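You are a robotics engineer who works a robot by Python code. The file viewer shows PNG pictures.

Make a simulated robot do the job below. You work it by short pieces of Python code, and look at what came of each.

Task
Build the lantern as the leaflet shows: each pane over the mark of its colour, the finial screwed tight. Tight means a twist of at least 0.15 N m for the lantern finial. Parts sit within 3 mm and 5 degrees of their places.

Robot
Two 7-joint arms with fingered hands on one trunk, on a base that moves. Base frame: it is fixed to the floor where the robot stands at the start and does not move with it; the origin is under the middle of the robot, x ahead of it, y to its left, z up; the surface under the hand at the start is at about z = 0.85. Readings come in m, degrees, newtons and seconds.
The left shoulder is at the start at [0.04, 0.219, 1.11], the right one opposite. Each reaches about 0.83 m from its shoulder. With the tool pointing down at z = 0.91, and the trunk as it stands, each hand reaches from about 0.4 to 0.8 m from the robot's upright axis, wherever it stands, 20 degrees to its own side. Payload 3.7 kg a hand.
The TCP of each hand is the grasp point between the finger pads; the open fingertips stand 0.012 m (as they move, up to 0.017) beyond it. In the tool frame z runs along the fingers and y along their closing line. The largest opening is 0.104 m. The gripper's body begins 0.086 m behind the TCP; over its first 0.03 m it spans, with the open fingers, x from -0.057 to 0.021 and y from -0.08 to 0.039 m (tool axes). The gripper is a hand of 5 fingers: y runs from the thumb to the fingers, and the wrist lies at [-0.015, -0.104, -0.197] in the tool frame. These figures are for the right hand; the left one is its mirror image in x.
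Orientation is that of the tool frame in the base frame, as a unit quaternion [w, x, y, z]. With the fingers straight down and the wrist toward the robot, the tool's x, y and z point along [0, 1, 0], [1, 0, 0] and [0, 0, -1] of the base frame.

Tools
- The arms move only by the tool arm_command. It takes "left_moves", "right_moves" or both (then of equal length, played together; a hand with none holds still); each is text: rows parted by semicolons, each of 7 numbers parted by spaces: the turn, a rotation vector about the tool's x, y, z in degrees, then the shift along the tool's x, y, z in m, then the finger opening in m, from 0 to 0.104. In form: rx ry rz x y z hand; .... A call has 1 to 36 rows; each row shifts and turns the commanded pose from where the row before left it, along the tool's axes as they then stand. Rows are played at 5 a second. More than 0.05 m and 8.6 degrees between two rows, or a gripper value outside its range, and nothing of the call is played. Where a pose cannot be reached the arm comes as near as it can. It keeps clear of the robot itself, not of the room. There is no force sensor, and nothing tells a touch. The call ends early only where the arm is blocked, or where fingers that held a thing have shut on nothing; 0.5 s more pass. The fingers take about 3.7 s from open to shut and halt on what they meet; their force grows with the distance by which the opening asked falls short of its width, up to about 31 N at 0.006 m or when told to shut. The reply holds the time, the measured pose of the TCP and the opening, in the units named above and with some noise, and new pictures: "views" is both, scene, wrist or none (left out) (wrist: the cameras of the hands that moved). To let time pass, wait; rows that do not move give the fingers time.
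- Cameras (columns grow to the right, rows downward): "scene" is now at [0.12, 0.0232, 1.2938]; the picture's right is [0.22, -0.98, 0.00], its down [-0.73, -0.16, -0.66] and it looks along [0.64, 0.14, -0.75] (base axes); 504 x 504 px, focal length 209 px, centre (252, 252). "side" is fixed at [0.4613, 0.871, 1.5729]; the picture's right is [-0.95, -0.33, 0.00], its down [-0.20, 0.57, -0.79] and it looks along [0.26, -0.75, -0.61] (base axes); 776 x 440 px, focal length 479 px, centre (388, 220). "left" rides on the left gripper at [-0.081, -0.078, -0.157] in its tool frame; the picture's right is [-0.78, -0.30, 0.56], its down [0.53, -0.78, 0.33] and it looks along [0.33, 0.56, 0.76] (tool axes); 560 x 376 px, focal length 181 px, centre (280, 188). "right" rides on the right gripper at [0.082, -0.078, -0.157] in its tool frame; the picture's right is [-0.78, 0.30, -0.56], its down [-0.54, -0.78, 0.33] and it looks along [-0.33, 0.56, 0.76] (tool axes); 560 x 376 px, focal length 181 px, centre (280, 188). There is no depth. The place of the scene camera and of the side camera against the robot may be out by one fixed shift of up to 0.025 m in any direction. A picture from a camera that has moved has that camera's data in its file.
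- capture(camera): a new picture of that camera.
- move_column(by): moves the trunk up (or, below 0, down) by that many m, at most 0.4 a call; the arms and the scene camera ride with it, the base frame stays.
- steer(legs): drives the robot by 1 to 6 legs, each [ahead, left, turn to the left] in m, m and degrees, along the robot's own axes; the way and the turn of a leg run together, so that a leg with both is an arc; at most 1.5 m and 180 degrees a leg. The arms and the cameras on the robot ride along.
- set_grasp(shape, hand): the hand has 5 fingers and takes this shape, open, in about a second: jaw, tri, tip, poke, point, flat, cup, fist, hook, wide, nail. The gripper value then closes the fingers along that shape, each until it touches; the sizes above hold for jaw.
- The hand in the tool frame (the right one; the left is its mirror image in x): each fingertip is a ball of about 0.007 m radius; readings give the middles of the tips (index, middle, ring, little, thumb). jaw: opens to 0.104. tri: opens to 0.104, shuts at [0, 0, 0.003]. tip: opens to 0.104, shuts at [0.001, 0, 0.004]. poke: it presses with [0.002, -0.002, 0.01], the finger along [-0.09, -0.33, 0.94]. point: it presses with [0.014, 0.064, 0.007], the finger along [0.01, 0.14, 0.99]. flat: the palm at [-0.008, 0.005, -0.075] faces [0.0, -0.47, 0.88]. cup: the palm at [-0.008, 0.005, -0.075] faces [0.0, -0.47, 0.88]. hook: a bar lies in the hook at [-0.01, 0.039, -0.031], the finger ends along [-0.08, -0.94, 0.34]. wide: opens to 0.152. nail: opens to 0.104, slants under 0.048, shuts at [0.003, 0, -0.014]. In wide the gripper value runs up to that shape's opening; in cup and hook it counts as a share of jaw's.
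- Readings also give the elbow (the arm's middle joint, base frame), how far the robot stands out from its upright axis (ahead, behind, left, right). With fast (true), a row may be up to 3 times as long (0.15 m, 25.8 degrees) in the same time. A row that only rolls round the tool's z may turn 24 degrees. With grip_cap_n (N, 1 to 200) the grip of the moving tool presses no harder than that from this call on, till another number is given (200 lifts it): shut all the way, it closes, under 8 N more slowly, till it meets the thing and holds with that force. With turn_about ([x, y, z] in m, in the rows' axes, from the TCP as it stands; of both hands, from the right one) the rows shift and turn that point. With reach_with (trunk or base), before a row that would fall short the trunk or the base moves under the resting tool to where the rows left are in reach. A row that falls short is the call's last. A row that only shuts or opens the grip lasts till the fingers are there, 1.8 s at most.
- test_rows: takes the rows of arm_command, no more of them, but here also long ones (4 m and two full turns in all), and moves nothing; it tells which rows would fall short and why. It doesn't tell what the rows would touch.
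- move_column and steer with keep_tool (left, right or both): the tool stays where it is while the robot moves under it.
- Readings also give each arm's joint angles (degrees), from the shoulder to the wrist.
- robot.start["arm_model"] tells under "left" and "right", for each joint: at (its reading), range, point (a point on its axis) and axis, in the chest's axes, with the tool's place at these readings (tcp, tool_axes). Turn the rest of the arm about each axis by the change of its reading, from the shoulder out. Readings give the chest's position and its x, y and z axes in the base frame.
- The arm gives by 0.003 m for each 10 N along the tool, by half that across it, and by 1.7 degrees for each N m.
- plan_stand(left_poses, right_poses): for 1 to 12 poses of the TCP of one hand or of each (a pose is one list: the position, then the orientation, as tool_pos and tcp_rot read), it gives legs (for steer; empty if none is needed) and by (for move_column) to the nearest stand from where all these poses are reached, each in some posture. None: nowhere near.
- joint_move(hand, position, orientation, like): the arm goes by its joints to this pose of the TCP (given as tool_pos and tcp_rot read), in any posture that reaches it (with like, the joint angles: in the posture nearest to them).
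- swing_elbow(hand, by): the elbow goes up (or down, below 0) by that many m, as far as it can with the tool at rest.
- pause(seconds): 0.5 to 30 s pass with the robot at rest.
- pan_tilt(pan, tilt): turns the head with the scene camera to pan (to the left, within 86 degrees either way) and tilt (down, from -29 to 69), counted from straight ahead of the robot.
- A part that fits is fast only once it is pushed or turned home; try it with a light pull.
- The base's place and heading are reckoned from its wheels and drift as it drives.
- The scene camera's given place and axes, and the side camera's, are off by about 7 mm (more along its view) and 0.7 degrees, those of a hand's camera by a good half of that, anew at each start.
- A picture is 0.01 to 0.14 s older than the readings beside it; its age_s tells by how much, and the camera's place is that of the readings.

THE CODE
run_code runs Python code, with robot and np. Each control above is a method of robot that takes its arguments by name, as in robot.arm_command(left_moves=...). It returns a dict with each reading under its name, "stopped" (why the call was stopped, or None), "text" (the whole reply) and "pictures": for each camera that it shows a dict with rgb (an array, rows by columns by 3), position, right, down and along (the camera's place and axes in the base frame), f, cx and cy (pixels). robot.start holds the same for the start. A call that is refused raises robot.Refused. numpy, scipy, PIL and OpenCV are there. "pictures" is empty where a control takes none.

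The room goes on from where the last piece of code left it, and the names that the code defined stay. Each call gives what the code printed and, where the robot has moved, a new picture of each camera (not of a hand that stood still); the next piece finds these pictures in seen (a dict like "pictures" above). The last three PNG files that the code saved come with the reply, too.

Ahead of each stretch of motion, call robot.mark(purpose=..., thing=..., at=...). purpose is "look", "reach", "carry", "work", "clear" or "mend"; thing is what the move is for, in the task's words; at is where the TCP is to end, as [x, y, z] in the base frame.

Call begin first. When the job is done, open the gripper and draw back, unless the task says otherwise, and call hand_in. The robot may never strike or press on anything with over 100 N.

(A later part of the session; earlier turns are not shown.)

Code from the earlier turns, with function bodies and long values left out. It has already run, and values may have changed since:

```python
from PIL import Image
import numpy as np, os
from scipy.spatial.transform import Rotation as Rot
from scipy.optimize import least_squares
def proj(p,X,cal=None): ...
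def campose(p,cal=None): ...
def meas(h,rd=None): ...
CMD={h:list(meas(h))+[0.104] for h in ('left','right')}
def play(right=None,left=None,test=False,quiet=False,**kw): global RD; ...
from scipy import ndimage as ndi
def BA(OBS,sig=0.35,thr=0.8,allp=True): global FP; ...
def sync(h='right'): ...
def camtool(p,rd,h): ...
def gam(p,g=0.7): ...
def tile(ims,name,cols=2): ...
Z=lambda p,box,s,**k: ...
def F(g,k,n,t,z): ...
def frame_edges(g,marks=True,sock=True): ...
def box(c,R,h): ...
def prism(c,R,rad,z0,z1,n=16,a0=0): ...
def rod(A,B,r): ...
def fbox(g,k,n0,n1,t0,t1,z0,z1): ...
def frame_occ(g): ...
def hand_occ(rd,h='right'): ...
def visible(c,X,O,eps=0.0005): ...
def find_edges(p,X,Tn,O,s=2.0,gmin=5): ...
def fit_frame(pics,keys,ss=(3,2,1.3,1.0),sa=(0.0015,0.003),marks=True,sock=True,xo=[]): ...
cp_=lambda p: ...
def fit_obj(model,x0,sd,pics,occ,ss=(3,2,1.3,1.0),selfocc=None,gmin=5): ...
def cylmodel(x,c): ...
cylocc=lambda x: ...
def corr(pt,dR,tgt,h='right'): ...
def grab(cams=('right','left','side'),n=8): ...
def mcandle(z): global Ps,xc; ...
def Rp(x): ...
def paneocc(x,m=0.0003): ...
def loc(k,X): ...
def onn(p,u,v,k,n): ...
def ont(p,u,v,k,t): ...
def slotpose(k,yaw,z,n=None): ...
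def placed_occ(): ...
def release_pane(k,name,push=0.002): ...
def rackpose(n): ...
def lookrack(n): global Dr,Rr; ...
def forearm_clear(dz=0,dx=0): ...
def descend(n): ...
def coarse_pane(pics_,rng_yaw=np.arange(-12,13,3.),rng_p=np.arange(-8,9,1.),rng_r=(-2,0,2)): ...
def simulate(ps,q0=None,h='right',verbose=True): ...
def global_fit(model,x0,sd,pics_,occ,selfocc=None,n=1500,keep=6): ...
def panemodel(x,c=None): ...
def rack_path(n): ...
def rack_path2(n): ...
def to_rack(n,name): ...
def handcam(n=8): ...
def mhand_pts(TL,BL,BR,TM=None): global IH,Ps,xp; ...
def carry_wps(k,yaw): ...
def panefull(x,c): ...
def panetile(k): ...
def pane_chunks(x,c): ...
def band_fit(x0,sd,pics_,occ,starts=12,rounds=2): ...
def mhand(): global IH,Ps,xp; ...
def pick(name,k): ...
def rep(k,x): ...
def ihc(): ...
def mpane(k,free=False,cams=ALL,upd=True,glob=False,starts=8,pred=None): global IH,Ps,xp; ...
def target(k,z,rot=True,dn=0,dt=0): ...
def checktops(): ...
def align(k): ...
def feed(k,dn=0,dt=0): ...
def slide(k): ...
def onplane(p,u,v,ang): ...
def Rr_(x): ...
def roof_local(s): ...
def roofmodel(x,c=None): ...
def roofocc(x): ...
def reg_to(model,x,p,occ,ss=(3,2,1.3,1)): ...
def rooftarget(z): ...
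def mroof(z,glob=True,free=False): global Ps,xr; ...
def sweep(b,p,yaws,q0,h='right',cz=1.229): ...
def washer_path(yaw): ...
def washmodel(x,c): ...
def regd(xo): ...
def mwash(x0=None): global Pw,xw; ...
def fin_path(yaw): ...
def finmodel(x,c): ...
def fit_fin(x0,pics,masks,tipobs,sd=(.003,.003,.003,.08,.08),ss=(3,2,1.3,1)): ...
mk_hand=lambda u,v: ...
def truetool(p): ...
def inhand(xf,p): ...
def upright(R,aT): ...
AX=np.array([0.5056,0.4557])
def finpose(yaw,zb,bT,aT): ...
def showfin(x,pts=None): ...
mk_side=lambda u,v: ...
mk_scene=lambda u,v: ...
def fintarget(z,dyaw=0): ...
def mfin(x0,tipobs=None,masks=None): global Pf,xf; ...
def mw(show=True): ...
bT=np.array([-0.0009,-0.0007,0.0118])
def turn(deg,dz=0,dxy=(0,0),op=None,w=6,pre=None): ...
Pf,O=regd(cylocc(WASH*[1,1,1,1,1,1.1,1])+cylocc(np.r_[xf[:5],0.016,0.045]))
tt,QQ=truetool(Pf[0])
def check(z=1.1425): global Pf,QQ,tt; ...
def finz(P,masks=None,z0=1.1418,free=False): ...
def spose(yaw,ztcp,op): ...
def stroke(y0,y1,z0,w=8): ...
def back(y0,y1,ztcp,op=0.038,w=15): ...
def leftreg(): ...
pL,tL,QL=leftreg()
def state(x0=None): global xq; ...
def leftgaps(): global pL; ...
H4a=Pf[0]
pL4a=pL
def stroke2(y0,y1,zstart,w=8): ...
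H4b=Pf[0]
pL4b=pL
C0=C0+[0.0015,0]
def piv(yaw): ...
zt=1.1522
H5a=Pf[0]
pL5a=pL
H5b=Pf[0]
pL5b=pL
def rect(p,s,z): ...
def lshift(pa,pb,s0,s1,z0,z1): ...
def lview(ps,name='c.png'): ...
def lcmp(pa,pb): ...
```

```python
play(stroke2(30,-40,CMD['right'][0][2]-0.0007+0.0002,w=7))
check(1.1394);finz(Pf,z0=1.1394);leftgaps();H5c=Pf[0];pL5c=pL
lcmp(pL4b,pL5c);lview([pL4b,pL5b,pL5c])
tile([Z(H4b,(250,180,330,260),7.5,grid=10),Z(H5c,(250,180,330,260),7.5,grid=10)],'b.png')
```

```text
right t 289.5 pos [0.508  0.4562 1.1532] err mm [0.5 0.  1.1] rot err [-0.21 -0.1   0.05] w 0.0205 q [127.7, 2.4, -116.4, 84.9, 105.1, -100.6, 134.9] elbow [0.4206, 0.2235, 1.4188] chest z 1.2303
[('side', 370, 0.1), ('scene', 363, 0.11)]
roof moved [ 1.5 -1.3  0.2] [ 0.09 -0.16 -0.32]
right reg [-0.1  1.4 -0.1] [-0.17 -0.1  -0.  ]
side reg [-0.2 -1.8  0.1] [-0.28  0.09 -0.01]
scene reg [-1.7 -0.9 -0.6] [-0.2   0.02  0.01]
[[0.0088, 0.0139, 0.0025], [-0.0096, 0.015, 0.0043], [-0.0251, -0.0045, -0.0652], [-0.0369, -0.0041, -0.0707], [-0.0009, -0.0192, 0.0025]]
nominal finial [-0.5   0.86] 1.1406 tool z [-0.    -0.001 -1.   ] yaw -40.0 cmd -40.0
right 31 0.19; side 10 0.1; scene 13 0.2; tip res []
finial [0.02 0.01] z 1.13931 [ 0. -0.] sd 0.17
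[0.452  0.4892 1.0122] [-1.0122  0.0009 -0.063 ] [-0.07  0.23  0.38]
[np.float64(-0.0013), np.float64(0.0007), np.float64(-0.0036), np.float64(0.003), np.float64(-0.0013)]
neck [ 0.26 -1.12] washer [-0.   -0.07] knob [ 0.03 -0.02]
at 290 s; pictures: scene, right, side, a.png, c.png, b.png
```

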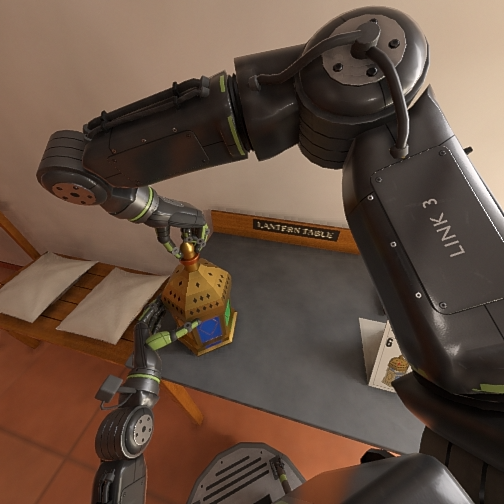

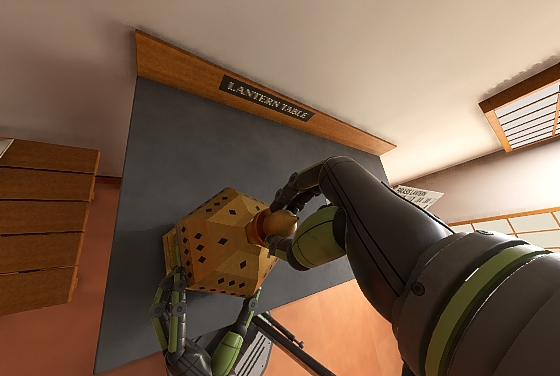

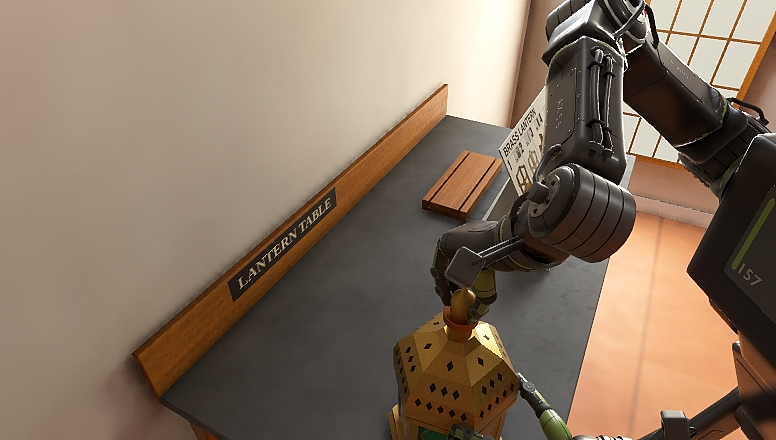

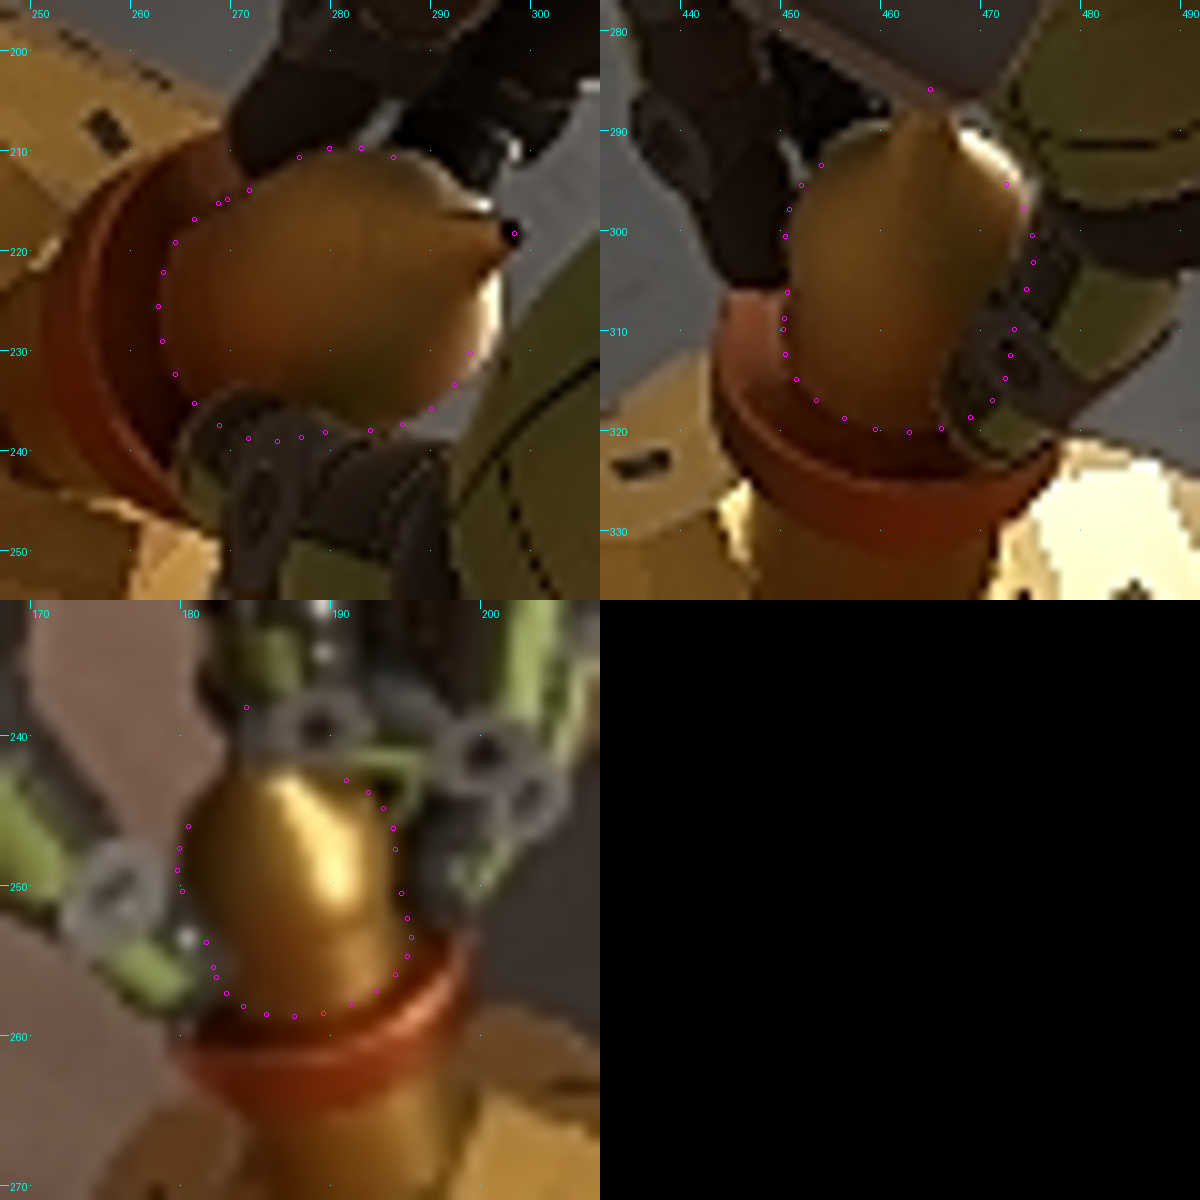

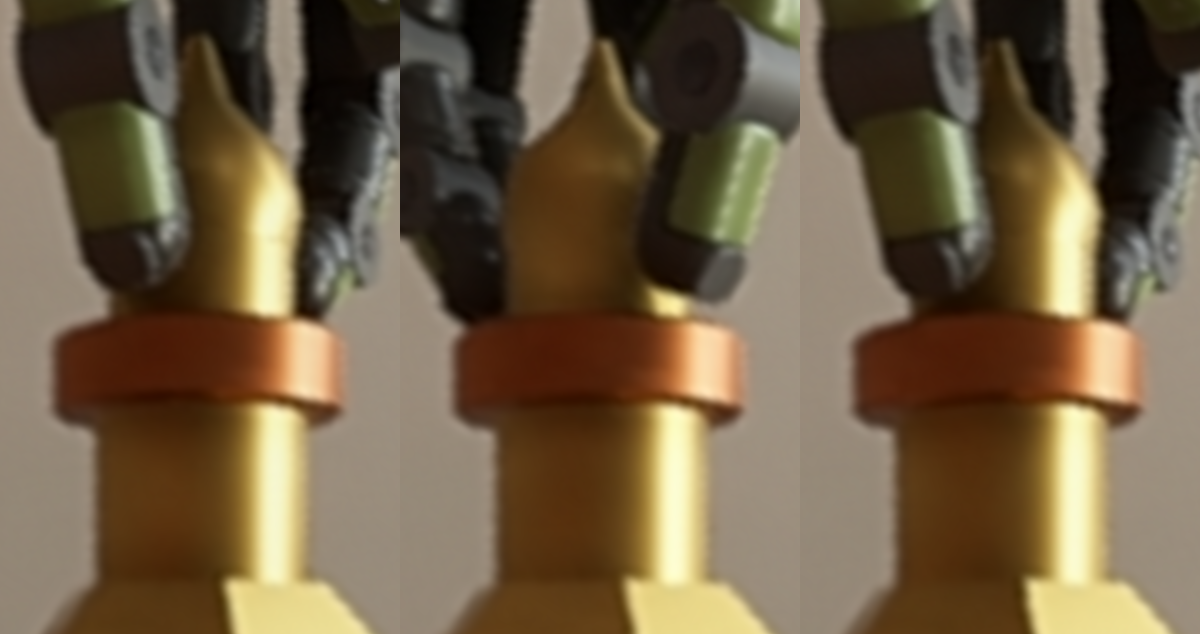

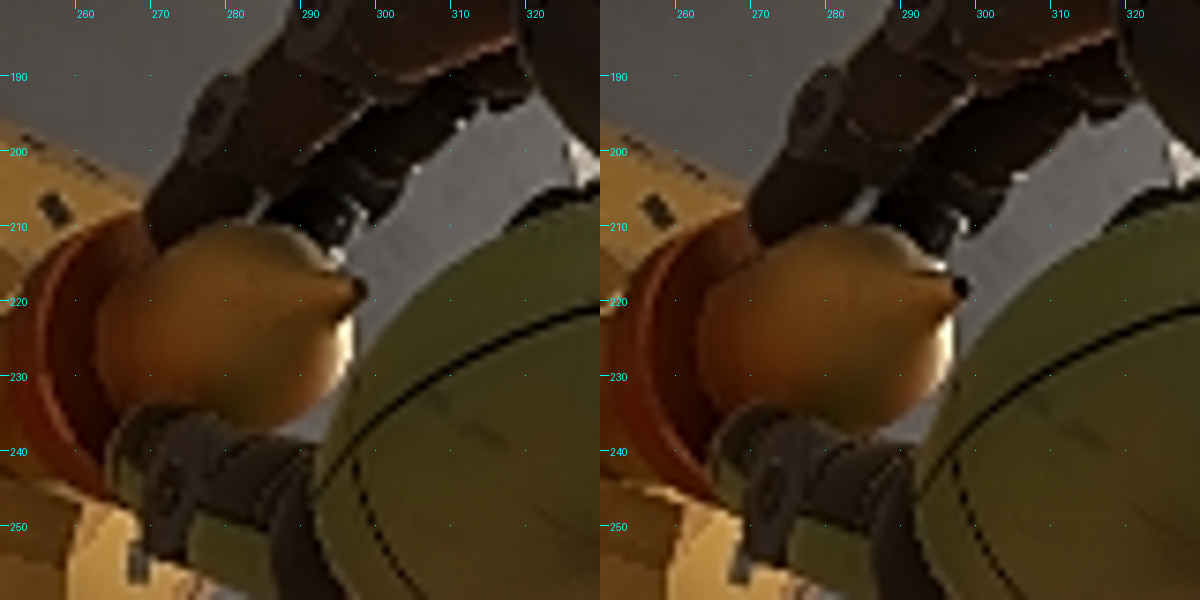

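```python
p0,R0_,_=CMD['right']
zt=1.1520
play([(p0,R0_,0.038)]+back(-40,160,zt))
check(1.1394);finz(Pf,[mk_hand,mk_side,mk_scene],z0=1.1394)
off=(tt+QQ@bT)[:2]-AX;print(off)
if np.linalg.norm(off)<0.0015:
    play([spose(160,zt,0)]+stroke(160,90,zt,w=7),grip_cap_n=14)
    check(1.1392);finz(Pf[::2],[mk_hand,lambda u,v:(u>183)|(v<246)],z0=1.1392);leftgaps();H6a=Pf[0];pL6a=pL
    lcmp(pL5a,pL6a);lview([pL5a,pL6a])
    tile([Z(H5a,(250,180,330,260),7.5,grid=10),Z(H6a,(250,180,330,260),7.5,grid=10)],'b.png')
```

```text
right t 294.8 pos [0.5082 0.4537 1.1549] err mm [ 2.6 -1.6  2.2] rot err [ 0.    0.   -0.11] w 0.0385 q [99.7, 18.7, -82.8, 62.5, 131.2, -99.7, -80.9] elbow [0.4972, 0.1663, 1.2831] chest z 1.2298
[('side', 370, 0.1), ('scene', 352, 0.11)]
roof moved [ 1.5 -1.2 -0. ] [ 0.09  0.11 -0.16]
right reg [ 0.5 -1.2  1.8] [-0.01 -0.07  0.14]
side reg [-0.2 -0.6 -0.5] [-0.16  0.11  0.02]
scene reg [-2.2 -0.5 -0.7] [-0.13  0.04 -0.07]
[[0.0095, 0.0259, 0.0043], [-0.0093, 0.0255, 0.0036], [-0.0252, -0.0071, -0.0541], [-0.0363, -0.0074, -0.0621], [0.0007, -0.0267, 0.0034]]
nominal finial [ 1.75 -0.63] 1.1423 tool z [-0.001 -0.002 -1.   ] yaw 159.8 cmd 160.0
right 32 0.11; side 16 0.16; scene 25 0.1; tip res []
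finial [-0.1  -0.06] z 1.13950 [ 0. -0.] sd 0.17
[ 0.0018 -0.0006]
at 295 s; pictures: scene, right, side, a.png
```

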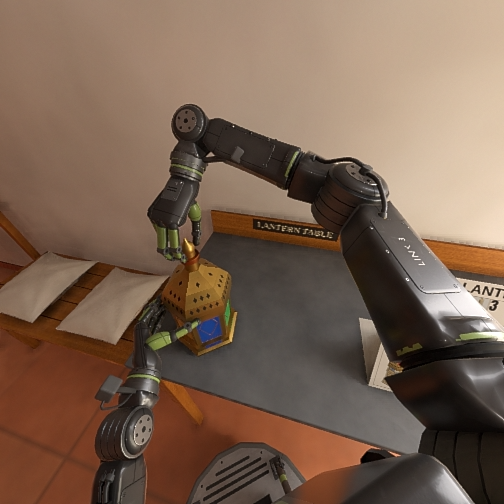

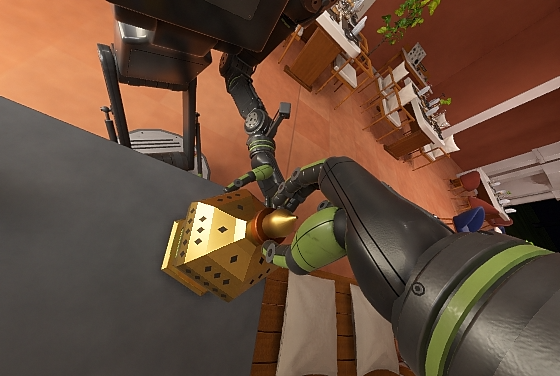

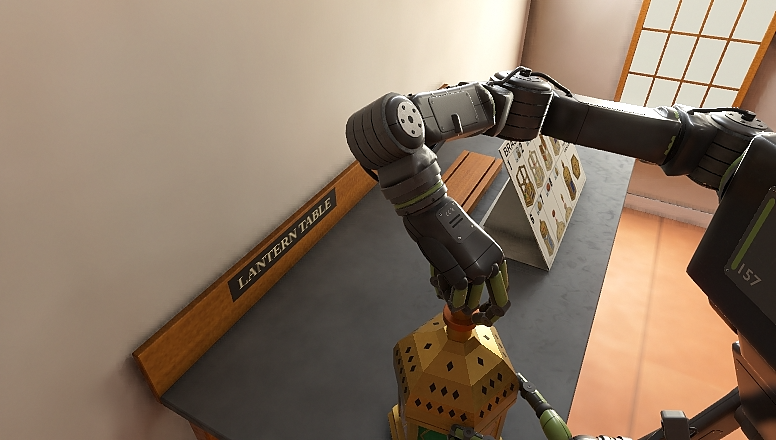

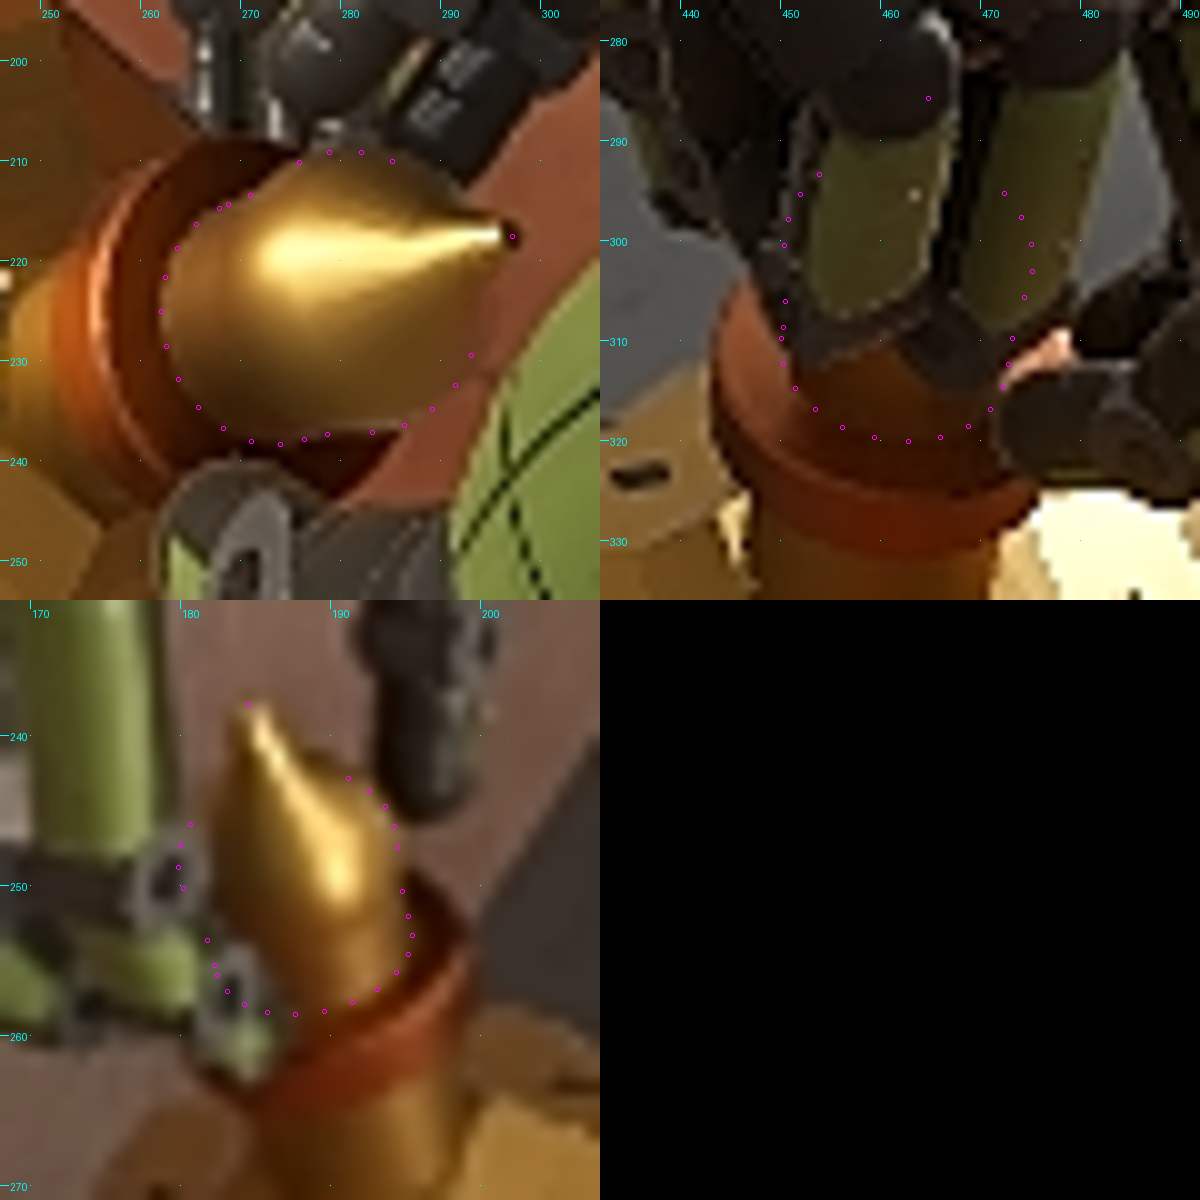

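```python
def piv(yaw): return C0+[np.interp(yaw,[-37,35,110,155],[.0002,.0002,-0.0002,-.0008]),np.interp(yaw,[-37,35,110,155],[-.0003,0.0005,.0008,.0006])]
zt=1.1512
play([spose(160,zt,0.038),spose(160,zt,0)]+stroke2(160,90,zt,w=7),grip_cap_n=14)
check(1.1392);finz(Pf[::2],[mk_hand,lambda u,v:(u>183)|(v<246)],z0=1.1392);leftgaps();H6a=Pf[0];pL6a=pL
lcmp(pL5a,pL6a);lview([pL5a,pL6a])
tile([Z(H5a,(250,180,330,260),7.5,grid=10),Z(H6a,(250,180,330,260),7.5,grid=10)],'b.png')
```

```text
right t 298.5 pos [0.5067 0.4557 1.1531] err mm [ 1.5 -1.6  1.4] rot err [-0.34  0.11  0.11] w 0.02 q [112.3, 36.8, -97.5, 98.9, 110.1, -56.5, -2.8] elbow [0.4865, 0.0628, 1.3299] chest z 1.2313
[('side', 374, 0.1), ('scene', 354, 0.11)]
roof moved [ 1.5 -1.3 -0. ] [ 0.07  0.04 -0.18]
right reg [-1.3 -0.6 -0.3] [ 0.04 -0.06  0.11]
side reg [-0.2 -0.8 -0.4] [-0.17  0.11  0.02]
scene reg [-2.1 -0.7 -0.4] [-0.15  0.02 -0.05]
[[0.0086, 0.0157, 0.0041], [-0.0092, 0.0163, 0.004], [-0.0256, -0.0038, -0.0654], [-0.0374, -0.0062, -0.07], [0.0005, -0.0193, 0.0033]]
nominal finial [ 0.25 -0.75] 1.1409 tool z [-0.004 -0.005 -1.   ] yaw 90.07 cmd 90.0
right 32 0.21; scene 31 0.21; tip res []
finial [-0.06  0.07] z 1.13902 [-0. -0.] sd 0.22
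[0.4514 0.4893 1.0141] [-1.0141  0.0007 -0.0636] [0.02 0.32 0.29]
[np.float64(-0.0015), np.float64(0.0008), np.float64(-0.0035), np.float64(0.0032), np.float64(-0.0006)]
neck [ 0.01 -0.73] washer [ 0.04 -0.08] knob [ 0.05 -0.03]
at 299 s; pictures: scene, right, side, a.png, c.png, b.png
```

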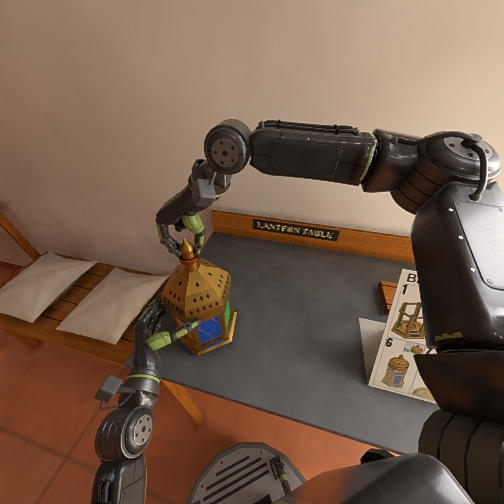

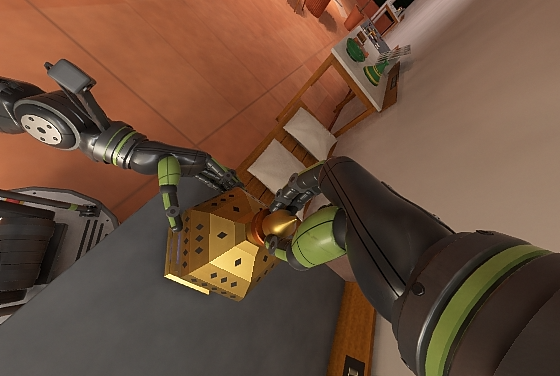

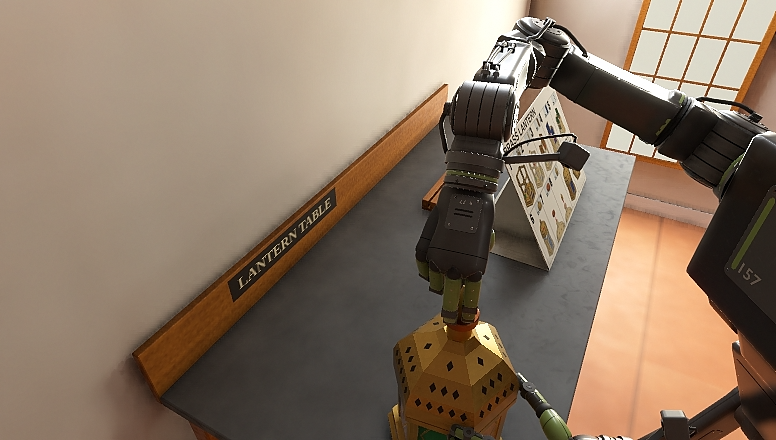

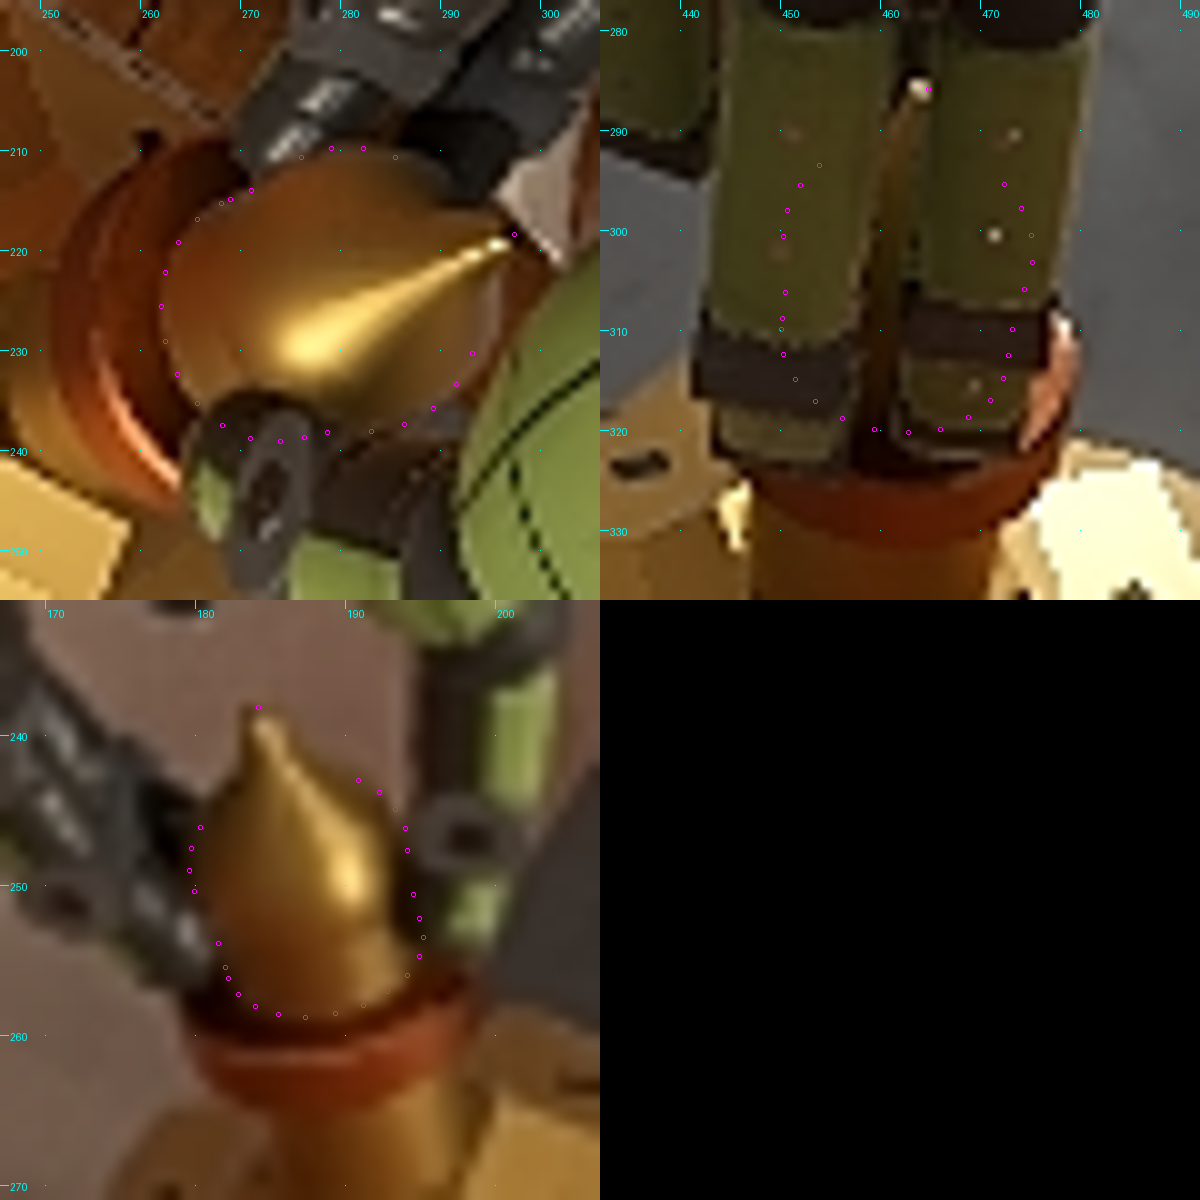

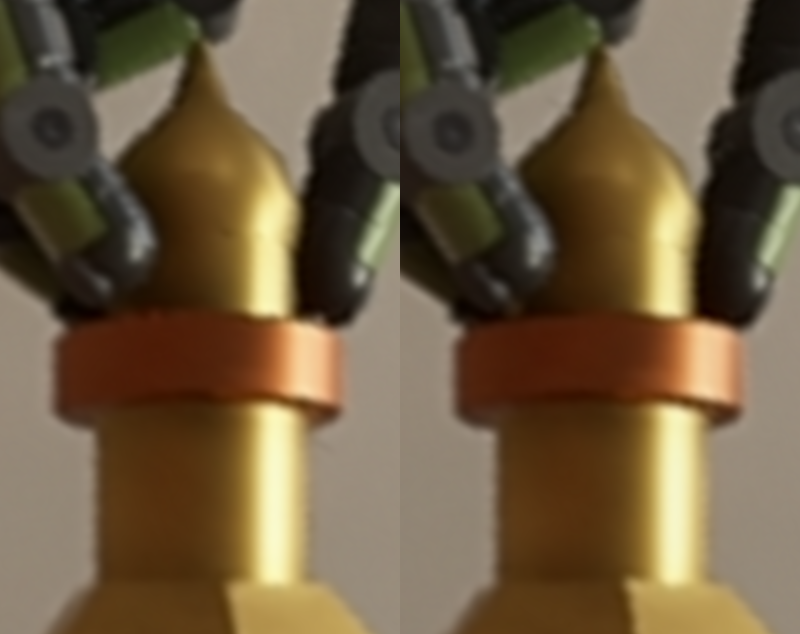

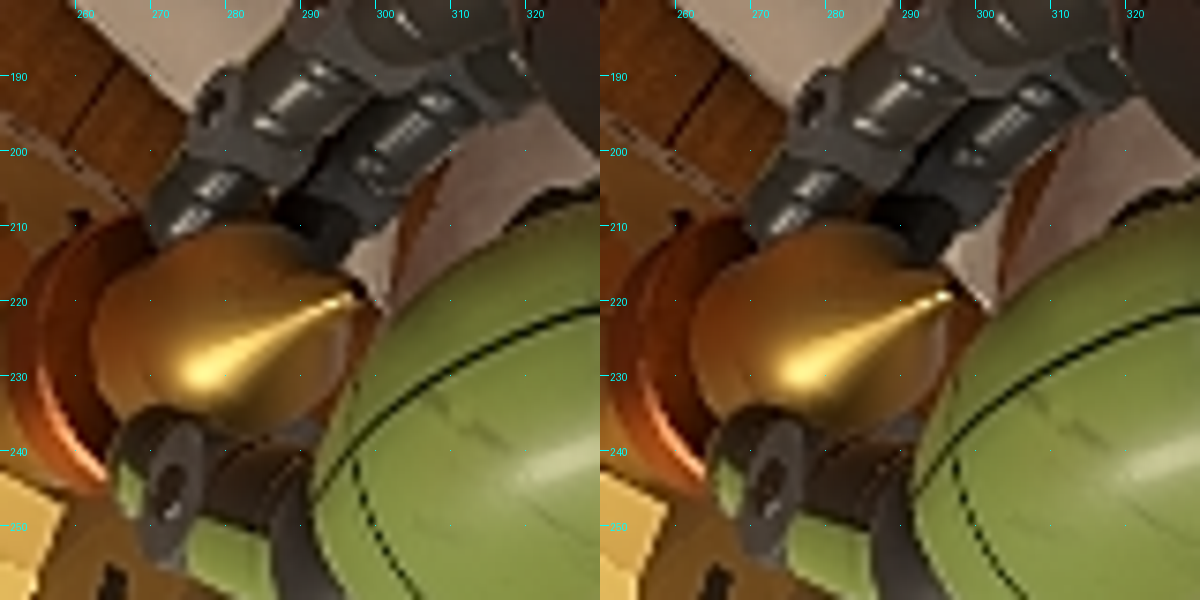

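```python
play(stroke2(90,30,CMD['right'][0][2]-0.0007,w=6))
check(1.139);finz(Pf,[mk_hand,lambda u,v:(u>460),lambda u,v:(u<183)&(v>251)],z0=1.139);leftgaps();H6b=Pf[0];pL6b=pL
lcmp(pL5b,pL6b);lcmp(pL4a,pL6b);lview([pL5b,pL6b])
tile([Z(H5b,(250,180,330,260),7.5,grid=10),Z(H6b,(250,180,330,260),7.5,grid=10)],'b.png')
```

```text
right t 301.0 pos [0.5076 0.4567 1.154 ] err mm [ 1.1 -0.7  2.6] rot err [-0.36  0.07  0.25] w 0.0198 q [128.7, 25.6, -112.1, 109.3, 84.6, -67.1, 81.1] elbow [0.4528, 0.1023, 1.4085] chest z 1.2301
[('side', 383, 0.1), ('scene', 360, 0.11)]
roof moved [ 1.5 -1.2  0.4] [ 0.09 -0.05 -0.02]
right reg [-1.1  3.1 -0.4] [ 0.41 -0.36 -0.39]
side reg [ 0.7 -0.7 -0. ] [-0.18  0.08  0.13]
scene reg [-2.  -0.3 -0.7] [-0.17  0.05  0.  ]
[[0.0086, 0.0157, 0.0041], [-0.0092, 0.0163, 0.004], [-0.0256, -0.0038, -0.0654], [-0.0374, -0.0062, -0.07], [-0.0009, -0.0199, 0.0025]]
nominal finial [-0.34 -0.59] 1.1406 tool z [-0.003 -0.003 -1.   ] yaw 30.9 cmd 30.0
right 32 0.15; side 24 0.1; scene 7 0.3; tip res []
finial [-0.04  0.15] z 1.13950 [-0.  0.] sd 0.2
[0.4509 0.4895 1.0138] [-1.0138  0.0006 -0.064 ] [0.01 0.13 0.26]
[np.float64(-0.0014), np.float64(0.0009), np.float64(-0.0034), np.float64(0.0033), np.float64(-0.0013)]
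neck [ 0.03 -0.86] washer [ 0.01 -0.15] knob [ 0.05 -0.11]
neck [ 0.03 -1.64] washer [-0.02 -0.21] knob [ 0.02 -0.12]
at 301 s; pictures: scene, right, side, a.png, c.png, b.png
```

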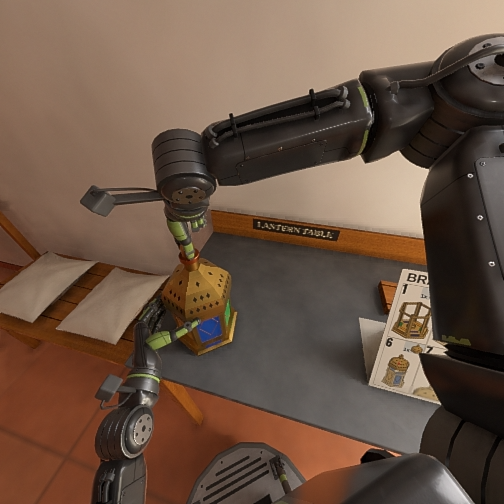

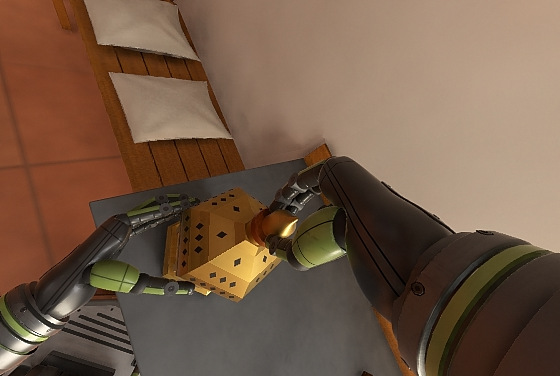

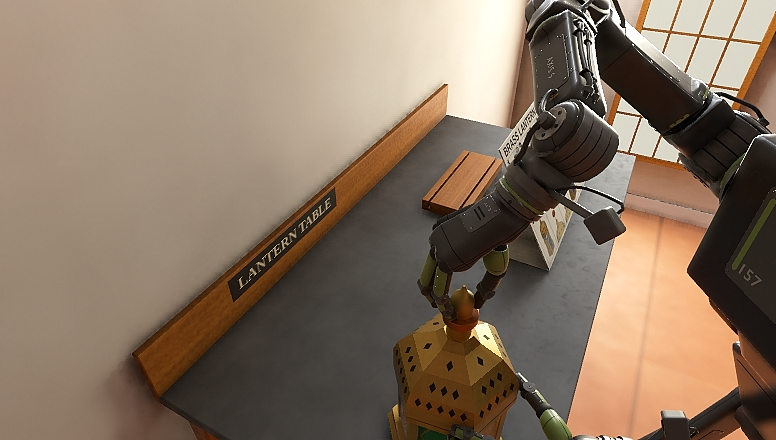

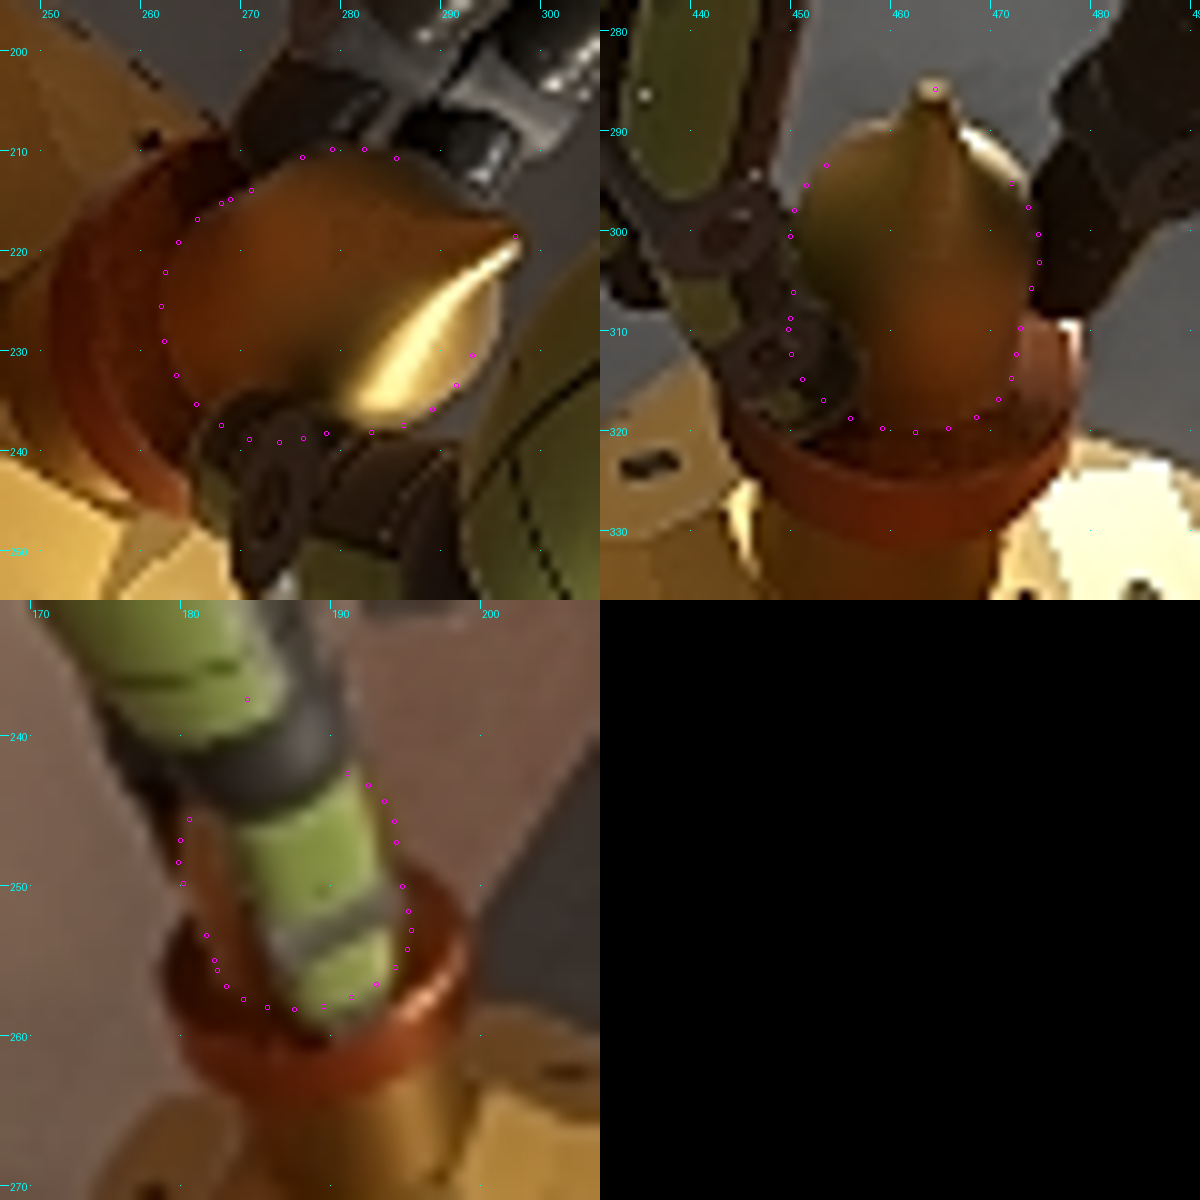

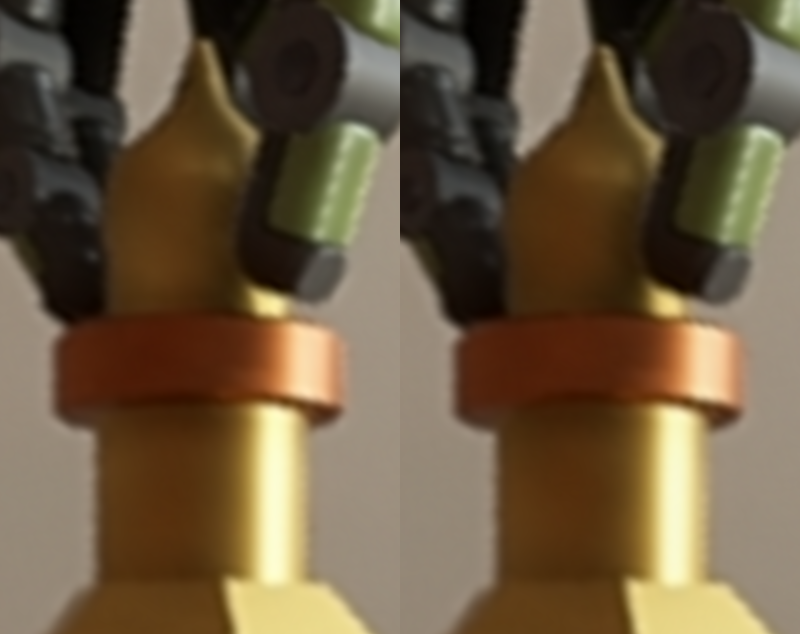

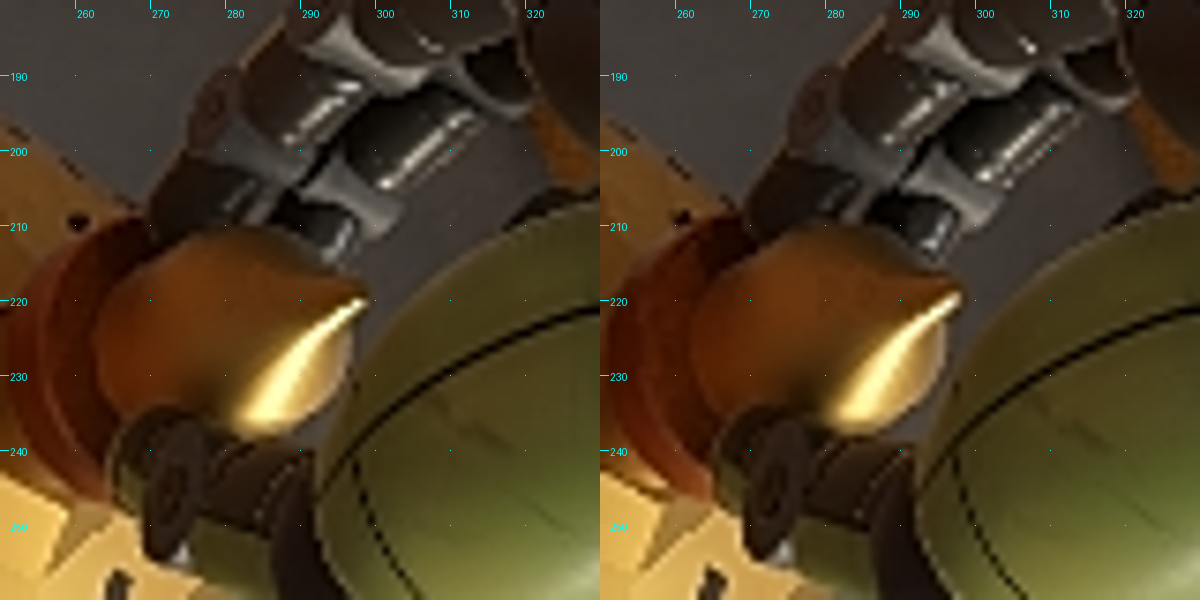

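```python
def pshift(pa,pb,box):
    u,v=np.meshgrid(np.arange(box[0],box[2],.5),np.arange(box[1],box[3],.5))
    S=lambda p,du,dv:np.stack([ndi.map_coordinates(p['rgb'][...,k].astype(float),[v+dv,u+du],order=3) for k in range(3)],-1)
    A=S(pa,0,0)
    def f(x):
        r=(S(pb,x[0],x[1])*x[2]-A).ravel()/6;return np.sign(r)*np.sqrt(np.log1p(r*r))
    return min((least_squares(f,[a,b,1],max_nfev=20) for a,b in((.01,.01),(1,0.01),(-1,0.01))),key=lambda s:s.cost).x[:2].round(2)
def fdef(pa,pb): print('thumb',pshift(pa,pb,(266,238,280,256)),'index',pshift(pa,pb,(275,190,298,203)),'middle',pshift(pa,pb,(292,196,312,212)))
fdef(H4a,H5b);fdef(H5b,H6b);fdef(H4a,H6b);fdef(H5a,H6a)
t,Q=meas('right')
for ft in ([0,-0.02,0],[0.009,0.02,-0.005]):
    X=t+Q@ft;print([(proj(H6b,X+Q[:,k]*.001)-proj(H6b,X)).round(2) for k in range(3)])
import cv2
def camrot(pa,pb):
    # relative camera motion from static background, with rough depth (floor, table or 1 m)
    ga,gb=[cv2.cvtColor(p['rgb'],cv2.COLOR_RGB2GRAY) for p in (pa,pb)]
    m=np.zeros_like(ga);m[5:190,5:250]=255;m[190:300,5:95]=255
    a=cv2.goodFeaturesToTrack(ga,150,0.01,5,mask=m);b,st,_=cv2.calcOpticalFlowPyrLK(ga,gb,a,None,winSize=(15,15),maxLevel=2)
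    a=a[st==1]+.5;b=b[st==1]+.5;c,R=campose(pa)
    D=lambda uv:(lambda d:d/np.linalg.norm(d,axis=1)[:,None])(np.c_[(uv[:,0]-pa['cx'])/pa['f'],(uv[:,1]-pa['cy'])/pa['f'],np.ones(len(uv))]@R.T)
    da,db=D(a),D(b);piv_=np.r_[AX,1.15]
    def f(x):
        Q=Rot.from_rotvec(x);c2=piv_+Q.apply(c-piv_);d=c+da*1.1-c2;d/=np.linalg.norm(d,axis=1)[:,None];return (Q.apply(db)-d).ravel()/.002
    return np.degrees(least_squares(f,[0,0,0],loss='cauchy').x).round(2)
print(camrot(H4a,H5b),camrot(H5b,H6b),camrot(H4a,H6b))
```

```text
thumb [0.92 0.83] index [ 0.17 -1.27] middle [0.19 1.16]
thumb [ 0.14 -0.37] index [-0.12  0.  ] middle [-0.15 -1.07]
thumb [1.03 0.21] index [ 0.09 -1.26] middle [0.04 0.05]
thumb [-0.03 -0.51] index [-0.03  0.1 ] middle [ 0.05 -0.93]
[array([[-0.79, -0.45]]), array([[ 0.31, -0.93]]), array([[-0.53,  0.12]])]
[array([[-0.71, -0.47]]), array([[ 0.27, -0.75]]), array([[-0.52,  0.26]])]
[-0.22 -0.24 -0.28] [-0.19  0.22  1.62] [-0.53 -0.15  1.48]
at 301 s; pictures: none, as the robot has not moved
```

```python
Hb=handcam(16);rb=meas('right')
p0,R0_,_=CMD['right']
play([(p0,R0_,0.038)])
Ha=handcam(16);ra=meas('right')
print('spring-back by camera',camrot(Hb,Ha),'reading',np.degrees(Rot.from_matrix(ra[1]@rb[1].T).as_rotvec()).round(2),(ra[0]-rb[0])*1e3)
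print('vs free runs',camrot(H5b,Ha),camrot(H4a,Ha))
check(1.139);finz(Pf,[mk_hand,lambda u,v:(u>455),lambda u,v:(u<183)&(v>251)],z0=1.139);leftgaps();pL6c=pL
lcmp(pL6b,pL6c);lview([pL6b,pL6c])
```

```text
right t 302.5 pos [0.5081 0.4561 1.1549] err mm [ 1.6 -1.3  3.5] rot err [-0.2   0.11 -0.26] w 0.0376 q [128.8, 25.4, -112.1, 109.0, 84.8, -67.5, 81.4] elbow [0.4551, 0.1029, 1.409] chest z 1.2301
spring-back by camera [ 0.01 -0.07 -1.47] reading [ 0.16  0.04 -0.51] [ 0.5 -0.6  0.9]
vs free runs [-0.2   0.12  0.19] [-0.42 -0.02 -0.16]
[('side', 366, 0.1), ('scene', 357, 0.11)]
roof moved [ 1.5 -1.2  0.1] [ 0.08  0.08 -0.15]
right reg [-1.3  0.4  0. ] [-0.11 -0.1   0.05]
side reg [ 0.  -0.6 -0.4] [-0.16  0.09  0.04]
scene reg [-2.1 -0.5 -0.6] [-0.14  0.02 -0.11]
[[0.0085, 0.0262, 0.0036], [-0.0093, 0.0265, 0.004], [-0.0251, -0.0054, -0.0563], [-0.0371, -0.0081, -0.0637], [0.0005, -0.0272, 0.0025]]
nominal finial [ 0.88 -0.5 ] 1.142 tool z [-0.004 -0.003 -1.   ] yaw 29.67 cmd 30.0
right 31 0.22; side 28 0.2; scene 6 0.29; tip res []
finial [-0.04 -0.01] z 1.13927 [-0.  0.] sd 0.21
[0.4519 0.4893 1.0131] [-1.0131  0.0009 -0.063 ] [-0.24  0.27  0.33]
[np.float64(-0.0015), np.float64(0.0007), np.float64(-0.0037), np.float64(0.0029), np.float64(-0.0017)]
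neck [-0.12  0.11] washer [0.08 0.11] knob [0.04 0.14]
at 302 s; pictures: scene, right, side, a.png, c.png
```

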